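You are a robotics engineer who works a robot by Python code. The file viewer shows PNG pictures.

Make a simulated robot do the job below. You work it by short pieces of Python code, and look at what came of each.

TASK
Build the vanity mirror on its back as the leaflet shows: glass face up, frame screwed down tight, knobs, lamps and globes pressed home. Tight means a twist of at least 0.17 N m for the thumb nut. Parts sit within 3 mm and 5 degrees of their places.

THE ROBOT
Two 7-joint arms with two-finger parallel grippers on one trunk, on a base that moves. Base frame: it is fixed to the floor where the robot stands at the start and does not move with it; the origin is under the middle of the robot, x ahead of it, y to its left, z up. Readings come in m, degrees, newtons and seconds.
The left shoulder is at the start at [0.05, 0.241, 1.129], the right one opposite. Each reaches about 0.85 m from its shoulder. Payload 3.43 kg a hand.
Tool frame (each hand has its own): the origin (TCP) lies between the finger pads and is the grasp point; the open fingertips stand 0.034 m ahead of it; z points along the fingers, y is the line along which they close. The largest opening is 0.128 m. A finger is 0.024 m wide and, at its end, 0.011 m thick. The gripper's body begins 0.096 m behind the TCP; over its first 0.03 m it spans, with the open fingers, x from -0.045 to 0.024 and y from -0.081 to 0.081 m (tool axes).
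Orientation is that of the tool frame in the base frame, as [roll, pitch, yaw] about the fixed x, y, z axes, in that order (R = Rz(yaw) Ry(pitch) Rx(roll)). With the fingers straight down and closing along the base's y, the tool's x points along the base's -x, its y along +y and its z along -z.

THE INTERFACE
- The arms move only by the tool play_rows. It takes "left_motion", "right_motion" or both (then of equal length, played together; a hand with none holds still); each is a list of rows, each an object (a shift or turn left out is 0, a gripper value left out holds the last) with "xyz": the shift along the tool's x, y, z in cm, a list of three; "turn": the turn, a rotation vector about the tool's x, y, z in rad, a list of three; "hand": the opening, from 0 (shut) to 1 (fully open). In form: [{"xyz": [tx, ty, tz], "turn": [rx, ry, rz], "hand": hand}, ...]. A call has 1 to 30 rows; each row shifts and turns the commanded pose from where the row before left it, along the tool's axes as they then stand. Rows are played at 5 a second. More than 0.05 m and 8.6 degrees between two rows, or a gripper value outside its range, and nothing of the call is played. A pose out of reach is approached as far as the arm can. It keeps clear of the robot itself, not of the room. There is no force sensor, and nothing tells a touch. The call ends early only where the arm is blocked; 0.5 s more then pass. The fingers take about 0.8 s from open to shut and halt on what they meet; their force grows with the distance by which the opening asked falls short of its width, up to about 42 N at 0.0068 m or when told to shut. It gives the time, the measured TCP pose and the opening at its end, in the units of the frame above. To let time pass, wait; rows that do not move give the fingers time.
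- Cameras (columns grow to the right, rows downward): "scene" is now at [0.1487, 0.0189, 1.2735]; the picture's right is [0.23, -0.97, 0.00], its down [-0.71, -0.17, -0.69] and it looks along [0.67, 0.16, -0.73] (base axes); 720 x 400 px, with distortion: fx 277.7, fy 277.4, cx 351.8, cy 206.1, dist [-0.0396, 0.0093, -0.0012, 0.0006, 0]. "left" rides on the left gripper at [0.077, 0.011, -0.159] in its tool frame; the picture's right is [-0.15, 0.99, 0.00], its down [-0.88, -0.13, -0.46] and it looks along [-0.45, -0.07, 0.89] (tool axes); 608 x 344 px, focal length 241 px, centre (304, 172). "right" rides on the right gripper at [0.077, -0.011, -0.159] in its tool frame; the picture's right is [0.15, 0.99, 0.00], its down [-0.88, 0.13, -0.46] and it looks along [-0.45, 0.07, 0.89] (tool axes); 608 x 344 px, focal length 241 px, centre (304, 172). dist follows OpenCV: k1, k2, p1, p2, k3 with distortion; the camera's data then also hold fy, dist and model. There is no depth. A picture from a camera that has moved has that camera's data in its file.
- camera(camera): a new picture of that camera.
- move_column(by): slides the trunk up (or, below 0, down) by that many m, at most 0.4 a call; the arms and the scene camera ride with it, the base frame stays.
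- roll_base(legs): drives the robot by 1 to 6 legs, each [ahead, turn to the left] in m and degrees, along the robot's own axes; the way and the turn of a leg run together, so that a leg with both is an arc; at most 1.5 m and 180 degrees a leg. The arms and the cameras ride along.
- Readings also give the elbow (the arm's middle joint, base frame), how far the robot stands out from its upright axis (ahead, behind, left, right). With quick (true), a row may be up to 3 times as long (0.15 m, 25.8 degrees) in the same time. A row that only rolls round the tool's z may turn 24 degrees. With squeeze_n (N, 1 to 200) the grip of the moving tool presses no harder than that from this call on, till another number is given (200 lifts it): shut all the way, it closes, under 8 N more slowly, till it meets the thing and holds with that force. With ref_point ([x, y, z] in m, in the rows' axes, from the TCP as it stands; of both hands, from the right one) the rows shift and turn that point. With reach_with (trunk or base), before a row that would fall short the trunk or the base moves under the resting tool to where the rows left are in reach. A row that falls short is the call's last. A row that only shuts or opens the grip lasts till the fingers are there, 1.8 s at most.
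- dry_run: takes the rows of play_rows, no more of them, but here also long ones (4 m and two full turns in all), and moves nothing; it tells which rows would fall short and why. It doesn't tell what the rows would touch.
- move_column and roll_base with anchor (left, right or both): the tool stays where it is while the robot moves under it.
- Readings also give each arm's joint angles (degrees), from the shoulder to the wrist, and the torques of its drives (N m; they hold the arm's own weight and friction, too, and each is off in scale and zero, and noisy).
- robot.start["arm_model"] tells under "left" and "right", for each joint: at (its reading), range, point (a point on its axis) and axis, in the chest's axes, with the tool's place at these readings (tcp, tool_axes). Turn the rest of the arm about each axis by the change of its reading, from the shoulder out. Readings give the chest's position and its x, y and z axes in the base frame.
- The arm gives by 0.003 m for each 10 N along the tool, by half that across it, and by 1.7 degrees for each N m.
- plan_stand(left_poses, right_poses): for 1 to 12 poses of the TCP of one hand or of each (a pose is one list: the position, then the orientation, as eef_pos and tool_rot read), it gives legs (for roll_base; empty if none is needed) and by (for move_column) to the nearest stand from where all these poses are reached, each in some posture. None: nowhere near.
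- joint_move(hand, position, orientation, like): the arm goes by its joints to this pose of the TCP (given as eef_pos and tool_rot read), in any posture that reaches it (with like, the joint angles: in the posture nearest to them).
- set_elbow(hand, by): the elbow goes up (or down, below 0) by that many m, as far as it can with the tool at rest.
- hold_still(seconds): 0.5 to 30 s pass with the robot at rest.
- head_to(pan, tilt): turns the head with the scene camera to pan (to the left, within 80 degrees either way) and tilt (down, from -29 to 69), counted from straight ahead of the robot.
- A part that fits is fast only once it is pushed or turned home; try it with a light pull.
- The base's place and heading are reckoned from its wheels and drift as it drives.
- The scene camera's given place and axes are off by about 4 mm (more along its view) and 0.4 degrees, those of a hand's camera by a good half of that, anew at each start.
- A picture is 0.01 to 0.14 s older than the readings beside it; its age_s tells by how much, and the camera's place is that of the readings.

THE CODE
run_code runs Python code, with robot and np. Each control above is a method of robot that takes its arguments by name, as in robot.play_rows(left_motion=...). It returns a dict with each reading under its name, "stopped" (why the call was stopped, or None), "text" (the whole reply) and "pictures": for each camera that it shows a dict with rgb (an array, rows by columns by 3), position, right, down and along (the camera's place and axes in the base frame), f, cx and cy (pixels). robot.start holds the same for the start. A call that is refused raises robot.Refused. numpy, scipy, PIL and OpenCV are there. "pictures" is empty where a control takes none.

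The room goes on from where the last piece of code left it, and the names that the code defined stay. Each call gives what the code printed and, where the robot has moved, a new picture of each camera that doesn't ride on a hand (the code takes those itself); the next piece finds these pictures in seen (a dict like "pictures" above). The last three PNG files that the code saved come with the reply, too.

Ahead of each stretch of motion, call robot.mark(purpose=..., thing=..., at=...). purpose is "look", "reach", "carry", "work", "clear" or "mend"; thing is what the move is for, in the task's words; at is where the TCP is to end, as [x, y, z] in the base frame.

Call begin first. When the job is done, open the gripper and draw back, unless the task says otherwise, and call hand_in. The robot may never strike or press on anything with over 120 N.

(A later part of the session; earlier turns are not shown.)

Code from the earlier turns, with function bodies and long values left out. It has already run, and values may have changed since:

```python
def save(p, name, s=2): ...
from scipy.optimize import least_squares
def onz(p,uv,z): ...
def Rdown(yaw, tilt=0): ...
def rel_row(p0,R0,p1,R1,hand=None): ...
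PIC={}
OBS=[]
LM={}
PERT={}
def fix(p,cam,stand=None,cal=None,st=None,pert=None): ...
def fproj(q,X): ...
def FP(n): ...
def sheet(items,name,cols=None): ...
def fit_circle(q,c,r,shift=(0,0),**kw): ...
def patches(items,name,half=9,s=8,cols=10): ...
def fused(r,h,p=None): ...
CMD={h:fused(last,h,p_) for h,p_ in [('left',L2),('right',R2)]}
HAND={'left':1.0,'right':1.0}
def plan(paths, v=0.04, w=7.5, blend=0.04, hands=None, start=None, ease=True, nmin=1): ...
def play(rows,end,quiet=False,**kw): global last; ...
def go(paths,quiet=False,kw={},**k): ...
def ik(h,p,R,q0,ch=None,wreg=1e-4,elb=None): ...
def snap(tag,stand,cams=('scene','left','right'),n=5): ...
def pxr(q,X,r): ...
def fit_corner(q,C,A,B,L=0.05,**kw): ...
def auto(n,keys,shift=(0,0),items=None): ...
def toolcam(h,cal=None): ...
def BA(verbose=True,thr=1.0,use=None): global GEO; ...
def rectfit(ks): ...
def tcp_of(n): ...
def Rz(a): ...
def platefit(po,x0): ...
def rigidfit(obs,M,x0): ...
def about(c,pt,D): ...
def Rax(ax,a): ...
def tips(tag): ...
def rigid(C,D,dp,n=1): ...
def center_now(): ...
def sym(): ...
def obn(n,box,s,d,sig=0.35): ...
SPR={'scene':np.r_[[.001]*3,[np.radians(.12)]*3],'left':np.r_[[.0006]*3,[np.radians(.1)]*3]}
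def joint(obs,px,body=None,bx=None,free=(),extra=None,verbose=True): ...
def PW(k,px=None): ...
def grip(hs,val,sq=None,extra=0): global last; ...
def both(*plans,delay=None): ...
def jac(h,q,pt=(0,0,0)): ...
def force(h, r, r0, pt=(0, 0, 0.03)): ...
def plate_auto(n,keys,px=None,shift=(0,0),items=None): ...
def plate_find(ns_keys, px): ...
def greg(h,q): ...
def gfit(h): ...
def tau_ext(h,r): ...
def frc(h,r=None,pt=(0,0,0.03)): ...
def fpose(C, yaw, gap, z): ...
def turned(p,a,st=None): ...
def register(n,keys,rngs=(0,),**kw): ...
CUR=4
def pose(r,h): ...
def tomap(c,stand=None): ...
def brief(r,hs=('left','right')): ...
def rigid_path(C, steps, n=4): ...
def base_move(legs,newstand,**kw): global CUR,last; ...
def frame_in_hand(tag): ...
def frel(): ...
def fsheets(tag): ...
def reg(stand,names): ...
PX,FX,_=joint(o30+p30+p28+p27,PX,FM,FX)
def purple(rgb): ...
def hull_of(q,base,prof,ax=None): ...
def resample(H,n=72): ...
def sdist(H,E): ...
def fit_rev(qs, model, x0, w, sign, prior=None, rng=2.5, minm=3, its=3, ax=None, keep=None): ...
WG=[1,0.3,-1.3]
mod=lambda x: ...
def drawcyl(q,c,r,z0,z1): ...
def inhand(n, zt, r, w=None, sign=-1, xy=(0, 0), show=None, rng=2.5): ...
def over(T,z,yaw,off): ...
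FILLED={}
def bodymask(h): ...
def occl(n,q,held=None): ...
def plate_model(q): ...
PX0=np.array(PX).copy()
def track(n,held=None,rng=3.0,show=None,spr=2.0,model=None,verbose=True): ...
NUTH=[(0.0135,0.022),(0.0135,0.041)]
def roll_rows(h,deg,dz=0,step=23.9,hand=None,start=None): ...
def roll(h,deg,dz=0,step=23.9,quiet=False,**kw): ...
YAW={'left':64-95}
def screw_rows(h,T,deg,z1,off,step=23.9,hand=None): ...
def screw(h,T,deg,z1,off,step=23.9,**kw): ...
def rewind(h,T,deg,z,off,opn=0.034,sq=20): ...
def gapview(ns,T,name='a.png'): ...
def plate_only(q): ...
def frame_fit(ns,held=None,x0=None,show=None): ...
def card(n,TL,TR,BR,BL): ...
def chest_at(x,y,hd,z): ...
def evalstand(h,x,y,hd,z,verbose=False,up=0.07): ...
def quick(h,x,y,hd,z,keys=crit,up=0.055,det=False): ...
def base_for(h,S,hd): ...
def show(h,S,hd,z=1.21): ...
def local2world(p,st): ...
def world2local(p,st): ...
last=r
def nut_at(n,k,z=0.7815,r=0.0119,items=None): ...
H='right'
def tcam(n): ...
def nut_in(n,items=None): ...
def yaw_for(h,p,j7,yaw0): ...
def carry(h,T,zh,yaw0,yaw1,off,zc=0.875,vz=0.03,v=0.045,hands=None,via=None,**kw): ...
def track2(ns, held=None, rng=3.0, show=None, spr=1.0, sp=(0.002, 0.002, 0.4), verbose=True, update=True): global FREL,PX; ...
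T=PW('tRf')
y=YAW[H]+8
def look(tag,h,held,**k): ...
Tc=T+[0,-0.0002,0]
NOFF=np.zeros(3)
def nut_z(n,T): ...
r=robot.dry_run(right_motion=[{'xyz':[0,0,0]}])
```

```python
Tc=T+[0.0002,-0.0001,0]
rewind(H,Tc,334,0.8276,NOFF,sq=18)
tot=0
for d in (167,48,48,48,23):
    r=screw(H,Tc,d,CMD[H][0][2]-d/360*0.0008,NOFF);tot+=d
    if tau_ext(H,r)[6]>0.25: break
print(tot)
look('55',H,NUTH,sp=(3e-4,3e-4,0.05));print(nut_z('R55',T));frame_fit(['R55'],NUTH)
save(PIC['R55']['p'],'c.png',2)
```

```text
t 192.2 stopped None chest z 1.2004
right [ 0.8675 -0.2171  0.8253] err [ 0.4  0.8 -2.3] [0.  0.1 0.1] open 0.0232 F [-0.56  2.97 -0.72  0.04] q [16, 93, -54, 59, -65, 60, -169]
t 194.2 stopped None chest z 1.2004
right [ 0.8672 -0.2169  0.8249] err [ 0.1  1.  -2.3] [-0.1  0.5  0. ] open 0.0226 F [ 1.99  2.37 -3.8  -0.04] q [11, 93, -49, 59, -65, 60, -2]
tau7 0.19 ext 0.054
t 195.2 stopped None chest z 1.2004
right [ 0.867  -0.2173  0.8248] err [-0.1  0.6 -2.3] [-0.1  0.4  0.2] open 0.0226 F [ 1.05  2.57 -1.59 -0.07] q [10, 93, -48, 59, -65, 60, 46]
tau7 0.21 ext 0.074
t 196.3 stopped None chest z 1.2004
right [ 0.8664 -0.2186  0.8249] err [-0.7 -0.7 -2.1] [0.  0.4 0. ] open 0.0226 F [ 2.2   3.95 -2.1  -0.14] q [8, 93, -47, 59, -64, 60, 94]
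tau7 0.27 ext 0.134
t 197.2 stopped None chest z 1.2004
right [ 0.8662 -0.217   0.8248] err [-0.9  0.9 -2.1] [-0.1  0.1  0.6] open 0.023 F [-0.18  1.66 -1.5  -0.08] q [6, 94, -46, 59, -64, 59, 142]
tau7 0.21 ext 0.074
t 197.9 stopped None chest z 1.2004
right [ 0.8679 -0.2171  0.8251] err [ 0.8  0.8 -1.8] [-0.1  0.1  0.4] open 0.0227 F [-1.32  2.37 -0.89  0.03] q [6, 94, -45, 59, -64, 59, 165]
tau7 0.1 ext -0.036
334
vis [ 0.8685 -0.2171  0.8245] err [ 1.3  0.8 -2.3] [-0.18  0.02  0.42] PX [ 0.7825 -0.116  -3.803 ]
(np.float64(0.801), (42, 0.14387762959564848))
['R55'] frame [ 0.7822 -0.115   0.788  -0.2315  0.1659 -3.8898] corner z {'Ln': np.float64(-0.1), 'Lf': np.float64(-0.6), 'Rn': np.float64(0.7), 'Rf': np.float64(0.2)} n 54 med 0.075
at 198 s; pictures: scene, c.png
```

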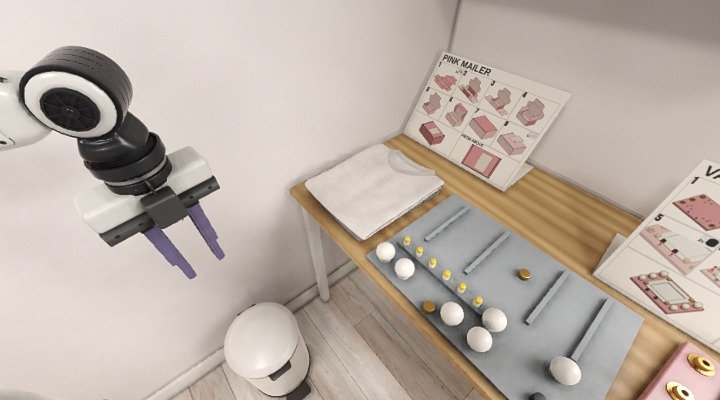

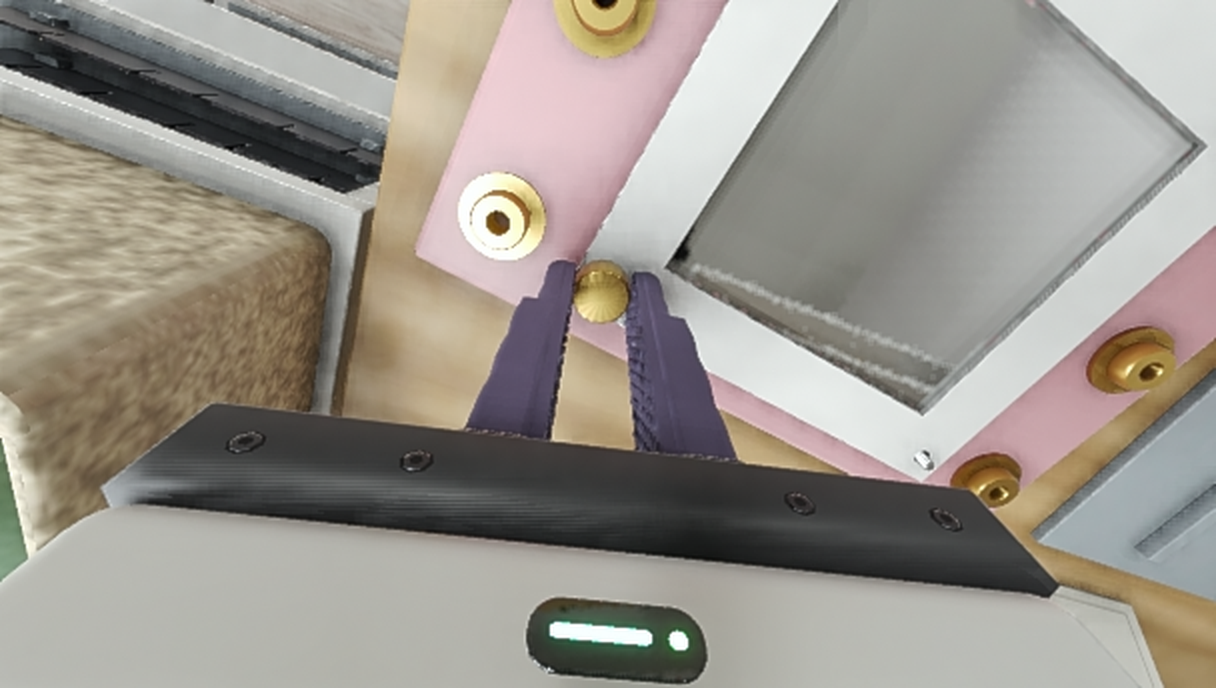

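```python
CMD[H]=(CMD[H][0]+[0.0003,0.0004,-0.0023],CMD[H][1])
Tc=T.copy()
rewind(H,Tc,167,0.8255,NOFF,sq=200)
snap('56',6,cams=('right',));seq=['R56']
for i in range(5):
    r=screw(H,Tc,23.8,CMD[H][0][2],NOFF);snap('56'+'abcde'[i],6,cams=('right',));seq.append('R56'+'abcde'[i])
    if tau_ext(H,r)[6]>0.28: break
sheet([(PIC[n]['p'],(275,122,325,172),8) for n in seq],'a.png',3)
```

```text
t 201.1 stopped None chest z 1.2004
right [ 0.8671 -0.2158  0.8256] err [0.1 2.  0.1] [-0.1  0.2  0.2] open 0.0226 F [-0.01  0.58 -1.55 -0.1 ] q [9, 94, -48, 59, -64, 60, -2]
t 201.8 stopped None chest z 1.2004
right [ 0.8672 -0.216   0.8255] err [0.2 1.8 0. ] [-0.1  0.3  0.6] open 0.0226 F [ 1.16  2.   -1.73 -0.32] q [8, 94, -47, 59, -64, 60, 21]
tau7 0.47 ext 0.334
at 202 s; pictures: scene, a.png
```

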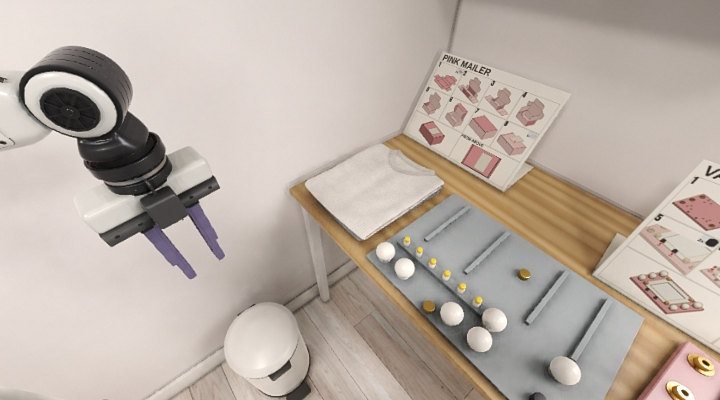

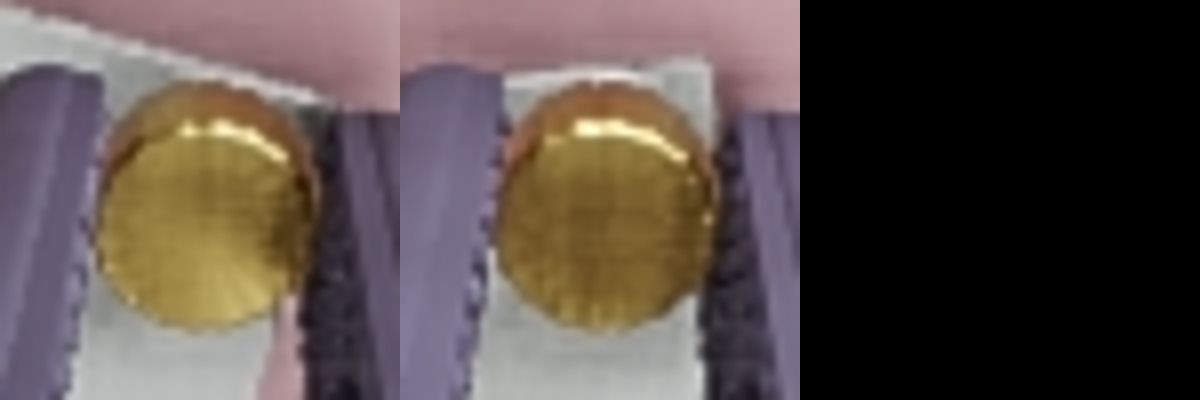

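```python
print(last['right_joint torques'])
r=screw(H,Tc,12,CMD[H][0][2],NOFF);print(r['right_joint torques'])
snap('57',6,cams=('right',));p,R=fused(r,H,PIC['R57']['p']) if False else PIC['R57']['p']['fused']
for n in ['R56','R56a','R57']:
    print(n,(tomap(PIC[n]['p']['fused'])[1]*PIC[n]['p']['cmd'][1].inv()).as_rotvec(degrees=True).round(2))
track2('R57',NUTH);print(nut_z('R57',T))
```

```text
[4.67, 14.11, 4.97, -2.16, 0.57, -0.35, 0.47]
t 202.4 stopped None chest z 1.2004
right [ 0.8672 -0.216   0.8255] err [0.2 1.8 0. ] [-0.2  0.5  1.1] open 0.0226 F [ 0.75  2.48 -1.46 -0.41] q [8, 94, -47, 59, -64, 60, 33]
tau7 0.55 ext 0.414
[4.91, 13.69, 5.11, -2.39, 0.74, -0.22, 0.55]
R56 [-0.07  0.21  0.28]
R56a [-0.11  0.29  0.63]
R57 [-0.14  0.46  1.18]
R57 pert [ 0.1 -0.2  0.2] [ 0.04 -0.02 -0.02] n [75, 85, 0, 1] med 0.24 bias [-0.08  0.08  0.    0.01]
plate shift [-0.1  1.1] -0.06 PX [ 0.7824 -0.1148 -3.8637  0.0012] frame [-0.5 -0.1] -0.18
(np.float64(0.8026), (44, 0.4639917791348038))
at 202 s; pictures: scene
```

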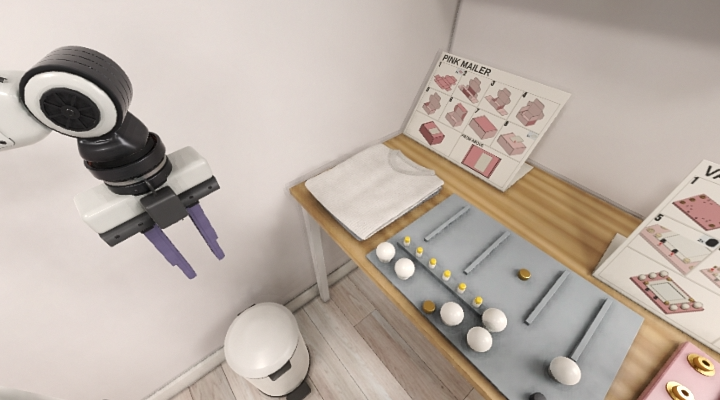

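```python
FILLED['tRf']=FILLED['tLn']
def transit_rows(h,goal,yaw1,zc=0.875,opn=None,first=None,v=0.045,vz=0.025,w=8.3):
    p0,R0=CMD[h];yaw0=YAW[h];a=np.r_[p0[:2],zc];b=np.r_[goal[:2],max(zc,goal[2]+0.01)];k=max(2,int(np.ceil(abs(yaw1-yaw0)/80)))
    path=[(a,Rdown(yaw0))]+[(a+(b-a)*i/k,Rdown(yaw0+(yaw1-yaw0)*i/k)) for i in range(1,k+1)]+[(np.array(goal),Rdown(yaw1))]
    return path,dict(v=[vz]+[v]*k+[0.02],w=w,blend=0.025,hands=None if opn is None else {h:(opn/0.128,1,k+1)})
def transit(h,goal,yaw1,release=None,kw={},**k):
    path,a=transit_rows(h,goal,yaw1,**k);pre=[]
    if release: pre=[{'hand':release/0.128}];HAND[h]=release/0.128
    rows,end,_=plan({h:path},**a);rows[h]=pre+rows[h];r=play(rows,end,**kw);YAW[h]=yaw1;return r
print(YAW)
path,a=transit_rows(H,np.r_[0.555,0.3918,0.862],282);rows,end,_=plan({H:path},**a);print(len(rows[H]));print(robot.dry_run(right_motion=rows[H][:30])['text'])
```

```text
{'left': -146.0, 'right': 148.2}
20
every row is in reach
at 202 s; pictures: scene
```

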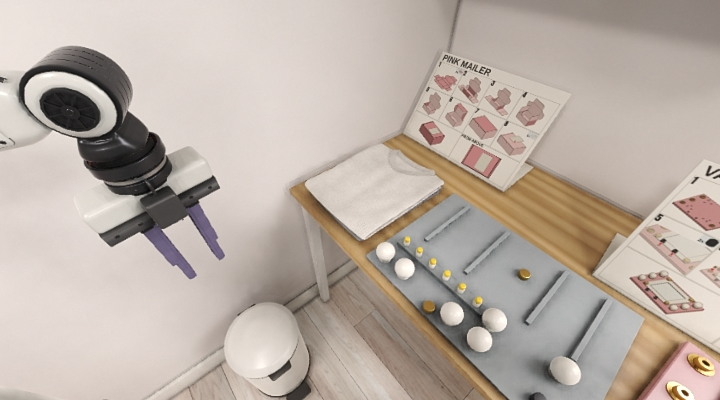

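```python
T=PW('tLn');Q0=np.array([75,90,-100,125,-105,70,0.])
def yaw_for(h,p,j7,yaw0):
    q=Q0.copy();y=yaw0
    for _ in range(5):
        q,e=ik(h,p,Rdown(y),q);y+=(q[6]-j7)*0.95
    return round(y),q.round()
y,qq=yaw_for(H,np.r_[T[:2],0.826],5,240);print(y,qq)
CMD[H]=(tcp_of('R57')[0],CMD[H][1])
robot.mark(purpose='reach',thing='thumb nut',at=[float(T[0]),float(T[1]),0.8265])
transit(H,np.r_[T[:2],0.8275],y,release=0.038,zc=0.858)
look('58',H,NUTH,sp=(1e-3,1e-3,0.2),show='c.png');print(nut_z('R58',PW('tLn')),PW('tLn'),last['right_elbow'])
```

```text
239 [  73.  101. -104.  120. -103.   62.    5.]
t 206.4 stopped None chest z 1.1979
right [ 0.697  -0.0134  0.8289] err [-1.1 -0.4  1.4] [-0.   0.1  0. ] open 0.0374 F [ 0.    0.27 -0.12  0.01] q [7, 106, -48, 120, -96, 48, 8]
vis [ 0.6972 -0.0136  0.8278] err [-1.  -0.6  0.3] [-0.09  0.1   0.11] PX [ 0.7821 -0.1151 -3.8346]
(np.float64(0.8009), (72, 0.2721234289356504)) [ 0.6977 -0.0133  0.7956] [0.5917, -0.2078, 1.2685]
at 206 s; pictures: scene, c.png
```

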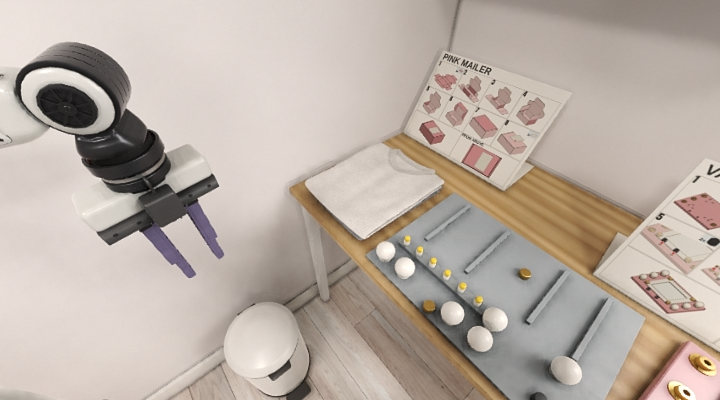

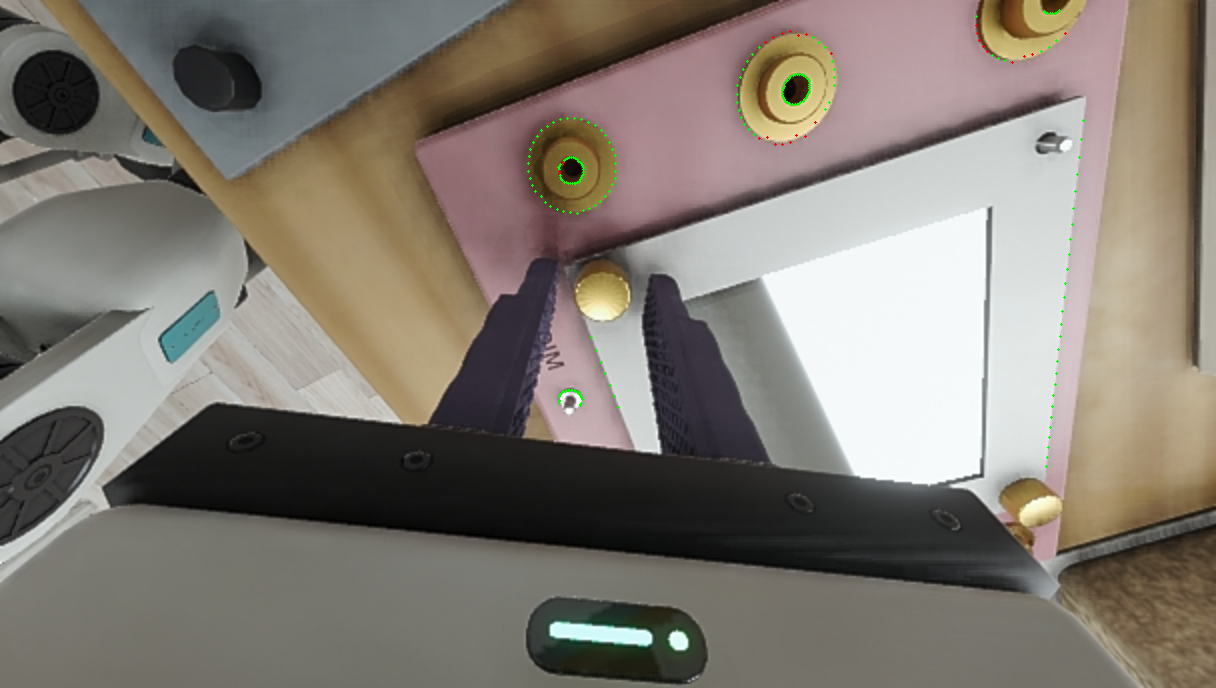

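```python
T=PW('tLn');CMD[H]=(tcp_of('R58')[0],CMD[H][1]);NOFF=np.zeros(3)
robot.mark(purpose='work',thing='thumb nut',at=[float(T[0]),float(T[1]),0.826])
p1=over(T,0.826,YAW[H],NOFF)[0]
play({H:[rel_row(*CMD[H],p1,CMD[H][1],0.030/0.128),{'hand':0.0}]},{H:(p1,CMD[H][1])},squeeze_n=200)
def yerr(r,h='right'): return (tomap(pose(r,h))[1]*CMD[h][1].inv()).as_rotvec(degrees=True)[2]
def tighten(h,T,first,step=15,maxdeg=200,thr=0.33,y0=None):
    y0=yerr(last) if y0 is None else y0;tot=0;d=first
    while True:
        r=screw(h,T,d,CMD[h][0][2]-d/360*0.0008,NOFF);tot+=d;t1=tau_ext(h,r)[6];t2=(yerr(r)-y0)/1.7
        print('   turned',tot,'torque',round(t1,2),'by give',round(t2,2))
        if 0.65*t1+0.35*t2>thr or tot+step>maxdeg or r['right_joint angles'][6]+step>170: break
        d=step
    return tot
tighten(H,T,119,maxdeg=165)
look('59',H,NUTH,sp=(1e-3,1e-3,0.2),show='c.png');print(nut_z('R59',PW('tLn')))
```

```text
t 207.1 stopped None chest z 1.1979
right [ 0.698  -0.0137  0.8263] err [ 0.3 -0.4  0.3] [-0.   0.1  0.1] open 0.0226 F [-0.32  0.4  -0.92 -0.09] q [7, 105, -48, 120, -97, 48, 8]
t 208.5 stopped None chest z 1.1979
right [ 0.6968 -0.0147  0.8263] err [-0.9 -1.4  0.6] [ 0.2 -0.1  1. ] open 0.0219 F [-1.3   0.06  0.48 -0.3 ] q [11, 105, -51, 120, -98, 48, 126]
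tau7 0.42 ext 0.284
   turned 119 torque 0.28 by give 0.53
vis [ 0.6974 -0.0136  0.8256] err [-0.3 -0.3 -0.2] [ 0.21 -0.16  1.05] PX [ 0.782  -0.1157 -3.819 ]
(np.float64(0.8008), (40, 0.27359267998692294))
at 209 s; pictures: scene, c.png
```

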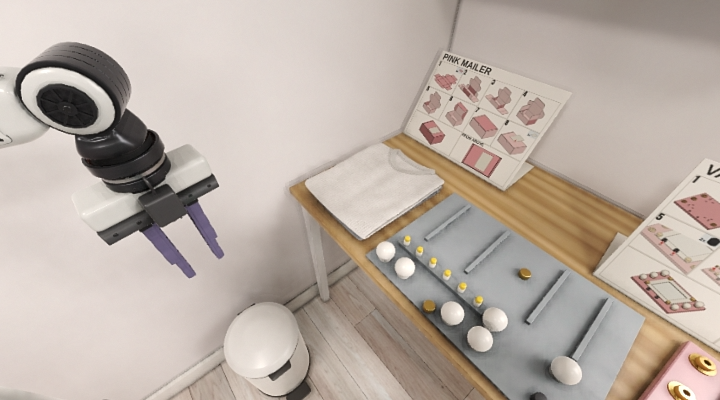

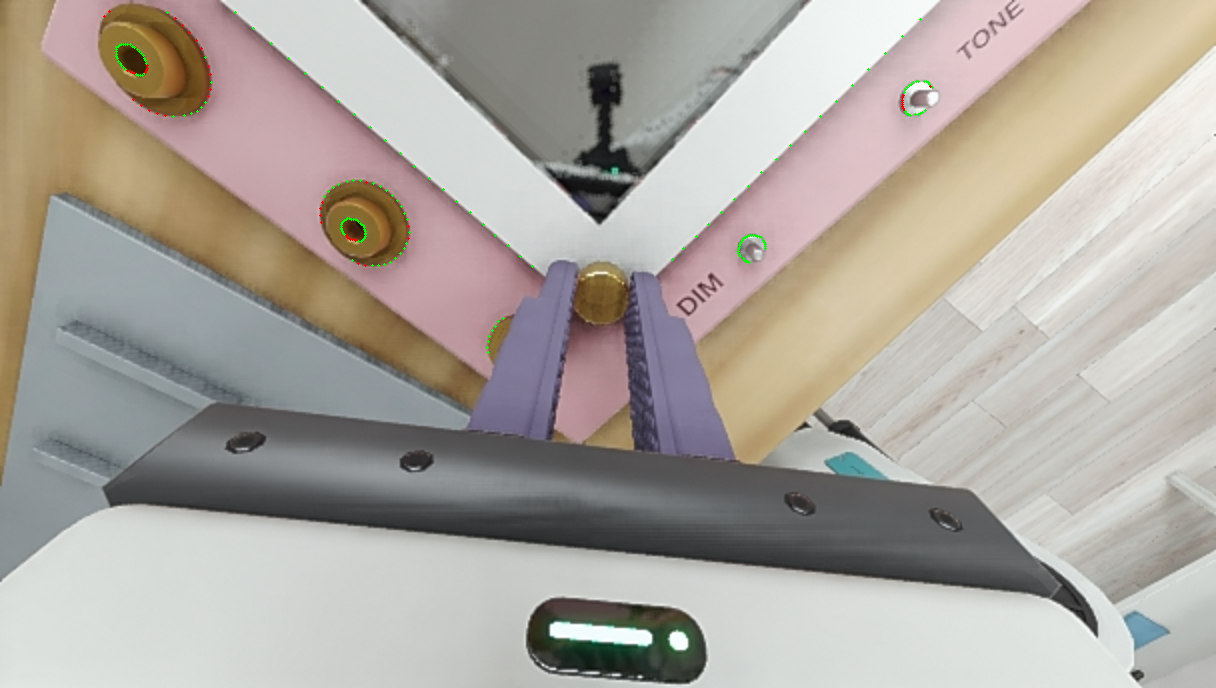

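```python
r=screw(H,T,10,CMD[H][0][2],NOFF);print(yerr(r))
path,a=transit_rows(H,np.r_[0.555,0.3918,0.862],282);rows,end,_=plan({H:path},**a);print(YAW,len(rows[H]));print(robot.dry_run(right_motion=rows[H][:30])['text'])
```

```text
t 209.2 stopped None chest z 1.1979
right [ 0.697  -0.0145  0.8263] err [-0.7 -1.2  0.6] [-0.2  0.2  0.9] open 0.0218 F [-0.24 -0.12 -0.12 -0.35] q [11, 104, -51, 120, -97, 49, 136]
tau7 0.48 ext 0.344
0.9220978373547383
{'left': -146.0, 'right': 110} 25
every row is in reach
at 209 s; pictures: scene
```

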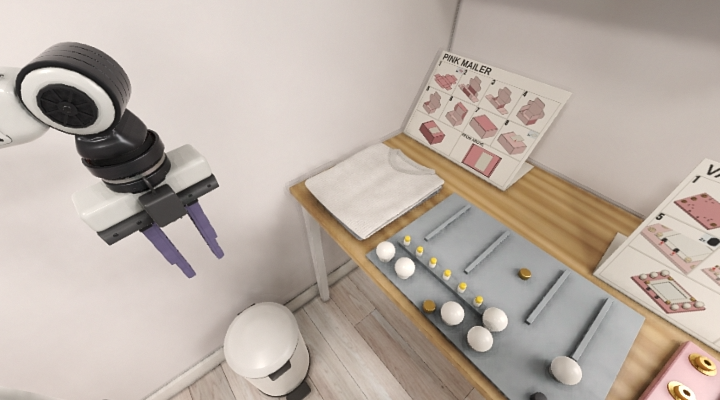

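```python
def transit(h,goal,yaw1,release=None,kw={},w=15,**k):
    path,a=transit_rows(h,goal,yaw1,w=w,**k);pre=[]
    if release: pre=[{'hand':release/0.128}];HAND[h]=release/0.128
    rows,end,_=plan({h:path},**a)
    for d in rows[h]:
        t=d['turn']
        if abs(t[2])>0.14:
            assert np.hypot(t[0],t[1])<2e-3,t
            d['turn']=[0,0,t[2]]
    rows[h]=pre+rows[h];r=play(rows,end,**kw);YAW[h]=yaw1;return r
print((CMD[H][1]*Rdown(YAW[H]).inv()).as_rotvec(degrees=True))
CMD[H]=(tcp_of('R59')[0],CMD[H][1])
robot.mark(purpose='reach',thing='thumb nut',at=[0.555,0.3918,0.806])
transit(H,np.r_[0.555,0.3918,0.862],284,release=0.038,opn=0.038)
snap('60',6,cams=('right','scene'));print(last['right_elbow'])
save(PIC['R60']['p'],'c.png',2)
```

```text
[-0. -0. -0.]
Traceback (most recent call last):
  File "code127", line 14, in <module>
    transit(H,np.r_[0.555,0.3918,0.862],284,release=0.038,opn=0.038)
    ~~~~~~~^^^^^^^^^^^^^^^^^^^^^^^^^^^^^^^^^^^^^^^^^^^^^^^^^^^^^^^^^
  File "code127", line 10, in transit
    rows[h]=pre+rows[h];r=play(rows,end,**kw);YAW[h]=yaw1;return r
                          ~~~~^^^^^^^^^^^^^^^
  File "code19", line 69, in play
    r=robot.play_rows(**{h+'_motion':rows[h][i:i+30] for h in rows},**kw);last=r
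Refused: row 5 steps farther than a row can; nothing moved
at 209 s; pictures: scene
```

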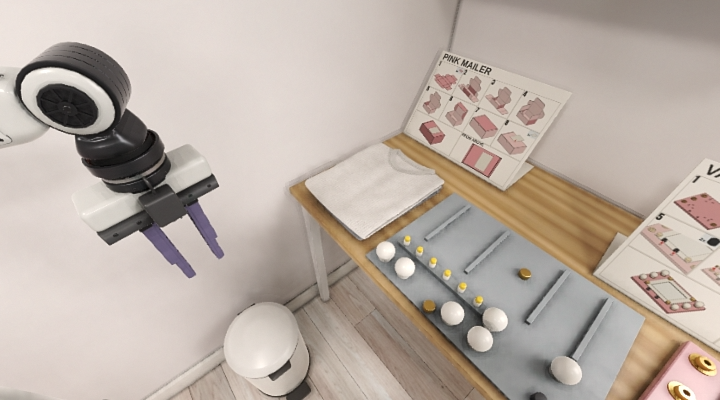

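```python
def transit(h,goal,yaw1,release=None,kw={},**k):
    path,a=transit_rows(h,goal,yaw1,**k);pre=[]
    if release: pre=[{'hand':release/0.128}];HAND[h]=release/0.128
    rows,end,_=plan({h:path},**a)
    rows[h]=pre+rows[h];r=play(rows,end,**kw);YAW[h]=yaw1;return r
transit(H,np.r_[0.555,0.3918,0.862],284,release=0.038)
snap('60',6,cams=('right','scene'));print(last['right_elbow'])
save(PIC['R60']['p'],'c.png',2)
```

```text
t 215.0 stopped None chest z 1.1992
right [0.5536 0.3916 0.8625] err [-1.4 -0.2  0.5] [0.1 0.1 0.4] open 0.038 F [ 0.25  0.25 -0.66 -0.01] q [61, 23, -72, 100, -116, 99, 8]
[0.6491, 0.1081, 1.0592]
at 215 s; pictures: scene, c.png
```

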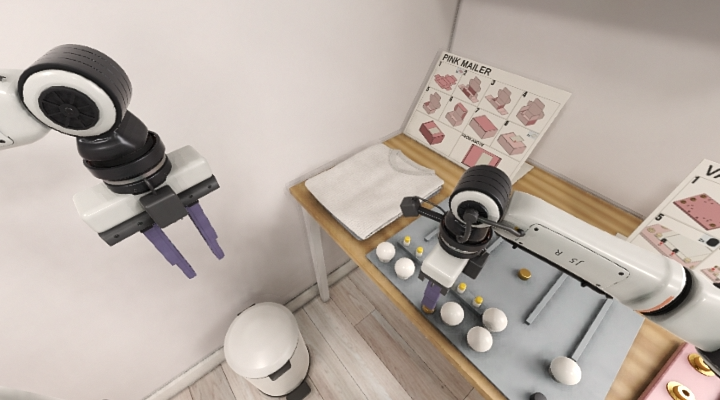

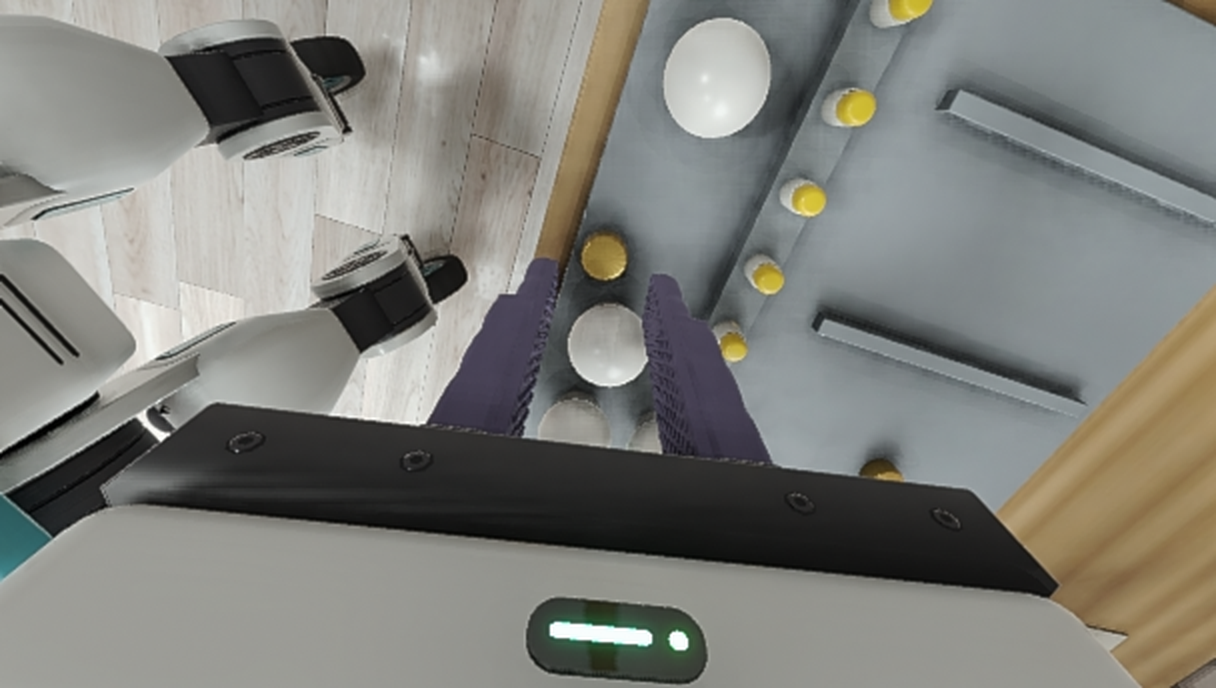

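```python
def regpic(n,keys):
    auto(n,keys);o=[x for x in OBS if x[0]==n];P=PIC[n]
    f=lambda x:np.r_[((fproj(fix(P['p'],P['cam'],P['stand'],pert=x),[LM[a[1]] for a in o])-[a[2] for a in o])/np.array([a[3] for a in o])[:,None]).ravel(),x/SPR[P['cam']]/1.5]
    s=least_squares(f,np.zeros(6),x_scale=1e-3,loss='soft_l1',f_scale=2);PERT[n]=s.x;print(n,'pert',(s.x[:3]*1e3).round(1),np.degrees(s.x[3:]).round(2),'cost',round(s.cost,1))
regpic('R60',['b5','b4'])
def nut_top(n,k,items=None):
    q=FP(n);f=fit_circle(q,np.r_[LM[k][:2],0.7815],0.0117,rng=2.5,w=WG,sign=-1);c=onz(q,f['uv'],0.7815)
    if items is not None: items.append((q,k,f['uv'],[(f['P'],'lime')]))
    return c,round(f['s'],3),f['inl']
items=[];a1=nut_at('R60','n4',items=items);a2=nut_top('R60','n4',items);print(a1,a2,tcp_of('R60')[0]);patches(items,'a.png',half=18,s=8)
c=(a1[0]+a2[0][:2])/2
assert np.linalg.norm(c-[0.5545,0.3918])<0.003
CMD[H]=(tcp_of('R60')[0],CMD[H][1])
tgt=np.r_[c,0.8061]
go({H:[(tgt+[0,0,0.035],Rdown(284)),(tgt,Rdown(284))]},v=[0.02,0.014],blend=0.01)
r=grip([H],0.0,sq=200);brief(r,(H,))
snap('61',6,cams=('right',));items=[];x=nut_in('R61',items);patches(items,'b.png',half=22,s=7)
regpic('R61',['b5']);print(tcp_of('R61')[0])
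```

```text
R60 pert [-0.4  0.7 -0.1] [-0.1  -0.02 -0.07] cost 0.9
(array([0.5544, 0.39  ]), (72, 0.3436945545511632)) (array([0.5539, 0.3914, 0.7815]), np.float64(1.036), 0.9791666666666666) [0.5535 0.3906 0.8633]
t 216.6 stopped None chest z 1.1992
right [0.554  0.3903 0.8066] err [-0.2 -0.4  0.5] [0.1 0.1 0.3] open 0.038 F [ 0.06 -0.2   0.32  0.02] q [56, 23, -76, 95, -121, 92, 6]
t 217.4 stopped None chest z 1.1992
right [0.5541 0.3903 0.8066] err [-0.1 -0.4  0.5] [0.1 0.1 0.3] open 0.0224 F [ 0.18  0.02 -0.24  0.01] q [56, 23, -76, 95, -121, 92, 6]
R61 nut in hand [-0.32 -0.97] (44, 0.4082727077152764)
R61 pert [-0.4 -0.2  0. ] [ 0.01 -0.03 -0.02] cost 0.2
[0.5531 0.3909 0.8064]
at 217 s; pictures: scene, a.png, b.png
```

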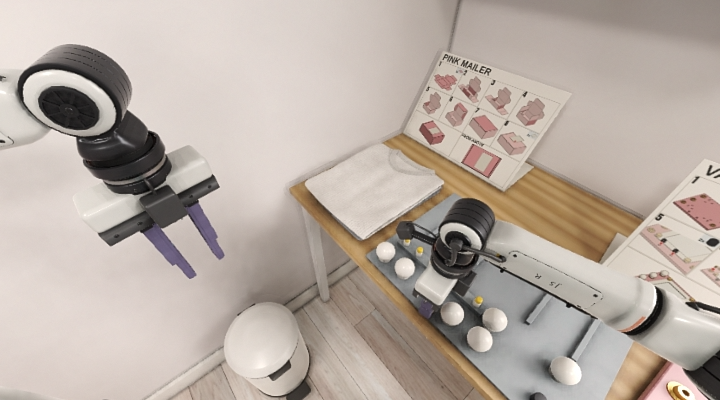

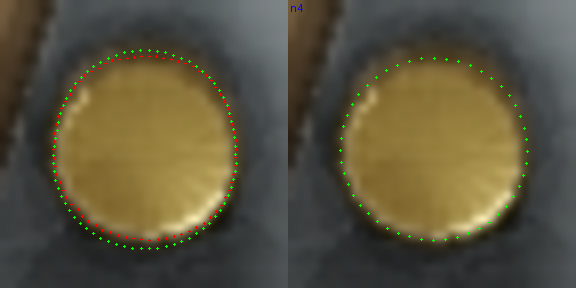

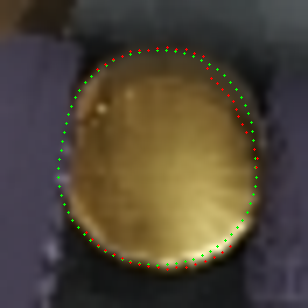

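```python
T=PW('tRn');Q0=np.array([60,120,-100,115,-100,55,-100.]);y,qq=yaw_for(H,np.r_[T[:2],0.828],-158,320);print(y,qq)
NOFF=np.array([-0.0002,-0.0003,0]);CMD[H]=(tcp_of('R61')[0],CMD[H][1])
robot.mark(purpose='carry',thing='thumb nut',at=[float(T[0]),float(T[1]),0.828])
carry(H,T,0.866,284,y,NOFF,zc=0.88,via=(0.665,0.10))
look('62',H,NUTH,sp=(1e-3,1e-3,0.2),show='c.png');T=PW('tRn');items=[];x=nut_in('R62',items)
q=FP('R62');items.append((q,'t',fproj(q,T)[0],drawcyl(q,T,0.003,0.7879,T[2])));patches(items,'a.png',half=20,s=12);print(last['right_elbow'])
```

```text
362 [  66.  122. -107.  107.  -88.   51. -158.]
t 221.5 stopped None chest z 1.2006
right [ 0.6881 -0.2053  0.8647] err [ 3.5 -0.2 -1.3] [0.1 0.2 0.3] open 0.0224 F [ 0.17  0.36 -1.2   0.06] q [50, 125, -95, 110, -78, 47, -161]
vis [ 0.6882 -0.2045  0.864 ] err [ 3.6  0.5 -2. ] [0.05 0.25 0.3 ] PX [ 0.7821 -0.1158 -3.7239]
R62 nut in hand [ 0.15 -0.45] (40, 0.13626744823302925)
[0.4748, -0.2648, 1.2989]
at 221 s; pictures: scene, c.png, a.png
```

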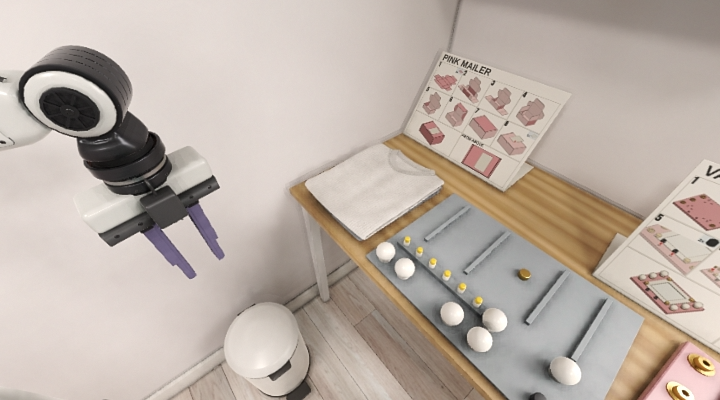

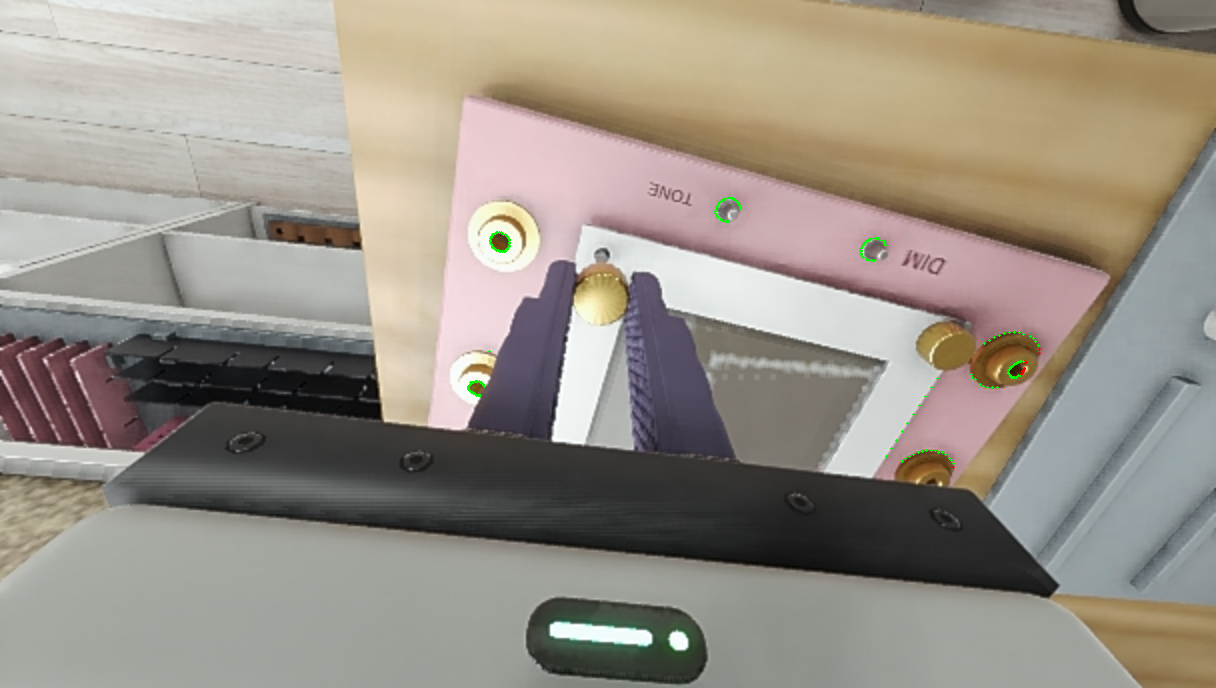

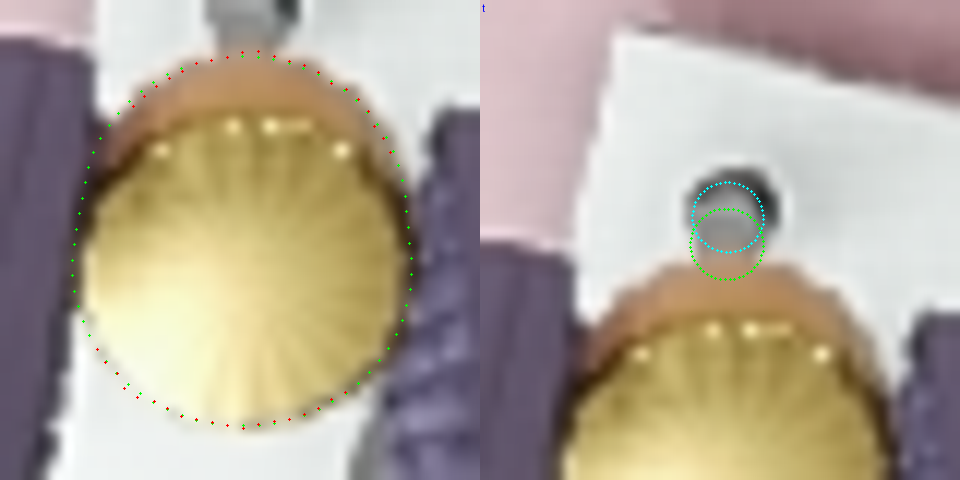

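```python
NOFF=np.array([0.0002,-0.0003,0]);CMD[H]=tcp_of('R62');y=YAW[H]+5;YAW[H]=y
go({H:[over(T,0.843,y,NOFF),over(T,0.8275,y,NOFF)]},v=[0.012,0.005],blend=0.004)
p,R=look('63',H,NUTH,sp=(3e-4,3e-4,0.05));print({k:v for k,v in last.items() if 'allow' in k})
assert p[2]<0.8305
robot.mark(purpose='work',thing='thumb nut',at=[float(T[0]),float(T[1]),0.826])
S1=int(166-last['right_joint angles'][6])
r=screw(H,T,S1,0.8272,NOFF,squeeze_n=200)
p,R=look('64',H,NUTH,sp=(3e-4,3e-4,0.05));print(S1,nut_z('R63',T),nut_z('R64',T))
```

```text
t 222.9 stopped None chest z 1.2006
right [ 0.6844 -0.2051  0.8282] err [-0.8  0.2  0.7] [-0.1 -0.   0. ] open 0.0218 F [ 1.35  0.16 -4.83 -0.  ] q [49, 120, -100, 108, -81, 41, -164]
vis [ 0.6853 -0.2054  0.829 ] err [ 0.1 -0.1  1.5] [-0.1  -0.    0.04] PX [ 0.7821 -0.1158 -3.7313]
{"right joints allow a turn about the tool's z of": [360.0, -10.0]}
t 226.1 stopped None chest z 1.2009
right [ 0.6851 -0.2051  0.8281] err [0.1 0.2 0.9] [ 0.  -0.2  0. ] open 0.0217 F [ 0.76  1.33 -0.18  0.02] q [0, 121, -76, 108, -41, 18, 140]
tau7 0.13 ext -0.006
vis [ 0.6851 -0.2052  0.8279] err [0.1 0.1 0.7] [ 0.01 -0.25  0.2 ] PX [ 0.782  -0.1157 -3.7848]
329 (np.float64(0.8043), (41, 0.09808379857486513)) (np.float64(0.8031), (38, 0.1394181591223506))
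at 226 s; pictures: scene
```

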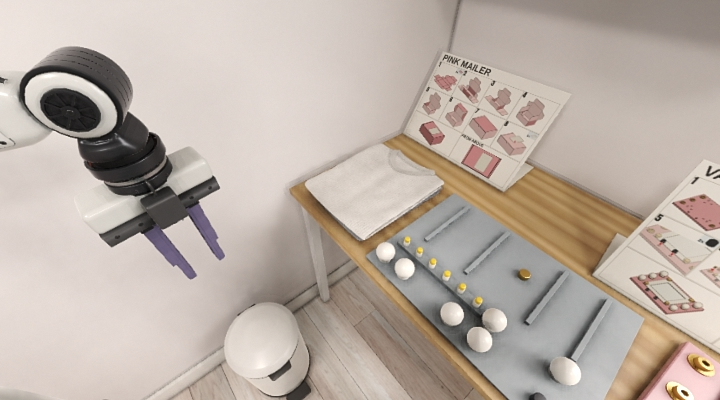

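```python
print(last['right_elbow'],{k:v for k,v in last.items() if 'allow' in k})
NOFF=np.array([0,-0.0003,0])
for z in (0.8272,0.8266):
    r=rewind(H,T,329,z,NOFF,sq=200);print(r['right_elbow']);assert not r['stopped']
    r=screw(H,T,329,z-0.0009,NOFF);print(r['right_elbow'],{k:v for k,v in last.items() if 'allow' in k});assert not r['stopped']
p,R=look('65',H,NUTH,sp=(5e-4,5e-4,0.1));print(nut_z('R65',PW('tRn')),PW('tRn'),T)
```

```text
[0.5739, -0.1881, 1.344] {"right joints allow a turn about the tool's z of": [120.0, -330.0]}
t 230.8 stopped None chest z 1.2015
right [ 0.6854 -0.2054  0.8277] err [ 0.4 -0.   0.5] [0.4 0.1 0. ] open 0.0217 F [ 0.1  -0.18 -0.62 -0.01] q [52, 120, -101, 107, -81, 42, -164]
[0.4877, -0.2664, 1.2854]
t 234.1 stopped None chest z 1.1994
right [ 0.6848 -0.2057  0.8273] err [-0.1 -0.3  1. ] [ 0.2 -0.3  0. ] open 0.0217 F [ 0.55  1.03 -1.06 -0.03] q [2, 121, -78, 108, -44, 19, 142]
tau7 0.17 ext 0.034
[0.5689, -0.1936, 1.3416] {"right joints allow a turn about the tool's z of": [120.0, -330.0]}
t 238.5 stopped None chest z 1.198
right [ 0.6848 -0.206   0.8276] err [-0.2 -0.6  1. ] [ 0.1 -0.1  0.1] open 0.0227 F [ 0.04 -0.22 -0.77  0.01] q [50, 120, -101, 108, -81, 42, -164]
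[0.4879, -0.2667, 1.2856]
t 241.7 stopped None chest z 1.2013
right [ 0.6852 -0.2058  0.8271] err [ 0.3 -0.4  1.4] [-0.  -0.  -0.2] open 0.0226 F [ 0.79  0.89 -3.02  0.04] q [4, 120, -78, 107, -46, 20, 145]
tau7 0.11 ext -0.026
[0.5672, -0.1953, 1.3381] {"right joints allow a turn about the tool's z of": [120.0, -330.0]}
vis [ 0.6851 -0.2052  0.826 ] err [0.2 0.2 0.3] [-0.02 -0.03 -0.15] PX [ 0.782  -0.1157 -3.8108]
(np.float64(0.8014), (40, 0.1374512820083963)) [ 0.6848 -0.2054  0.7956] [ 0.685  -0.2056  0.7956]
at 242 s; pictures: scene
```

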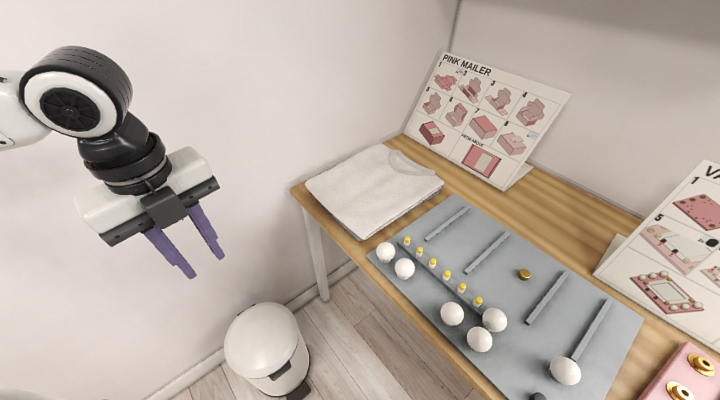

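```python
r=rewind(H,T,329,0.8262,NOFF,sq=200)
tot=tighten(H,T,238,step=20,maxdeg=345,thr=0.31)
p,R=look('66',H,NUTH,sp=(5e-4,5e-4,0.1));print(tot,nut_z('R66',PW('tRn')))
```

```text
t 246.3 stopped None chest z 1.2011
right [ 0.6855 -0.2061  0.8266] err [ 0.5 -0.7  0.4] [ 0.2 -0.1  0.2] open 0.0228 F [ 0.01  0.15  0.57 -0.01] q [51, 120, -101, 107, -81, 42, -164]
t 248.7 stopped None chest z 1.1983
right [ 0.685  -0.2041  0.8257] err [0.2 1.7 0. ] [ 0.2  0.1 -0.1] open 0.0228 F [ 2.08 -0.18 -3.75  0.  ] q [26, 119, -89, 107, -68, 30, 68]
tau7 0.14 ext 0.004
   turned 238 torque 0.0 by give -0.18
t 249.3 stopped None chest z 1.1983
right [ 0.6852 -0.204   0.8257] err [0.4 1.8 0.1] [ 0.2  0.1 -0.3] open 0.0228 F [ 2.3  -0.45 -3.57 -0.02] q [22, 119, -87, 107, -64, 28, 86]
tau7 0.16 ext 0.024
   turned 258 torque 0.02 by give -0.29
t 249.9 stopped None chest z 1.1999
right [ 0.6853 -0.204   0.8256] err [0.5 1.6 0. ] [ 0.3 -0.1 -0.1] open 0.0228 F [ 3.03 -1.04 -4.72  0.02] q [18, 119, -85, 107, -61, 26, 104]
tau7 0.13 ext -0.006
   turned 278 torque -0.01 by give -0.18
t 250.6 stopped None chest z 1.1998
right [ 0.6853 -0.2046  0.8255] err [ 0.5  0.9 -0. ] [-0.2  0.2 -0.3] open 0.0225 F [ 2.92 -0.31 -4.98  0.  ] q [12, 119, -82, 107, -57, 24, 122]
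tau7 0.15 ext 0.014
   turned 298 torque 0.01 by give -0.29
t 251.2 stopped None chest z 1.1982
right [ 0.6853 -0.2044  0.8253] err [ 0.5  1.1 -0.2] [-0.   0.1  0.3] open 0.0224 F [ 0.2   1.39 -1.97 -0.11] q [9, 120, -80, 107, -54, 22, 139]
tau7 0.23 ext 0.094
   turned 318 torque 0.09 by give 0.06
t 251.8 stopped None chest z 1.1981
right [ 0.6851 -0.2055  0.8242] err [ 0.2 -0.1 -1.2] [-0.2  0.1  0.5] open 0.0224 F [ 0.68  1.24 -1.19 -0.36] q [4, 120, -78, 107, -47, 20, 154]
tau7 0.49 ext 0.354
   turned 338 torque 0.35 by give 0.18
vis [ 0.685  -0.2051  0.8242] err [ 0.2  0.3 -1.2] [-0.15  0.03  0.58] PX [ 0.782  -0.1157 -3.8462]
338 (np.float64(0.8005), (37, 0.1502658548968145))
at 252 s; pictures: scene
```

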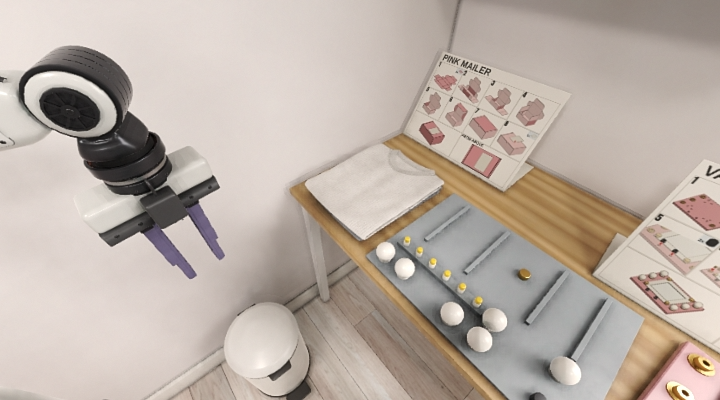

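```python
FILLED['tRn']=FILLED['tLn']
Q0=np.array([70,80,-100,90,-90,65,-100.]);yLf,qq=yaw_for(H,np.r_[PW('tLf')[:2],0.828],-160,340);print(yLf,qq,YAW)
y=round((yLf+YAW[H])/2)+10
CMD[H]=(tcp_of('R66')[0]+[0,0,0.0005],CMD[H][1])
robot.mark(purpose='reach',thing='thumb nut',at=[0.7876,0.3202,0.806])
transit(H,np.r_[0.7876,0.3202,0.858],y,release=0.038,zc=0.868)
snap('67',6,cams=('right','scene'));print(last['right_elbow'])
save(PIC['R67']['p'],'c.png',2)
items=[];a1=nut_at('R67','n1',items=items);a2=nut_top('R67','n1',items);print(a1,a2,tcp_of('R67')[0]);patches(items,'a.png',half=18,s=8)
```

```text
375 [  74.   81.  -96.   74.  -86.   68. -160.] {'left': -146.0, 'right': 29}
t 258.7 stopped None chest z 1.2014
right [0.7878 0.3196 0.8574] err [ 0.2 -0.6 -0.6] [ 0.1 -0.1  0.2] open 0.0381 F [ 0.31  0.15 -0.64 -0.02] q [58, 35, -55, 73, -119, 96, 38]
[0.6683, 0.0456, 1.0715]
(array([0.7879, 0.3206]), (72, 0.25894627628648015)) (array([0.7883, 0.3208, 0.7815]), np.float64(1.026), 1.0) [0.787  0.3195 0.8572]
at 259 s; pictures: scene, c.png, a.png
```

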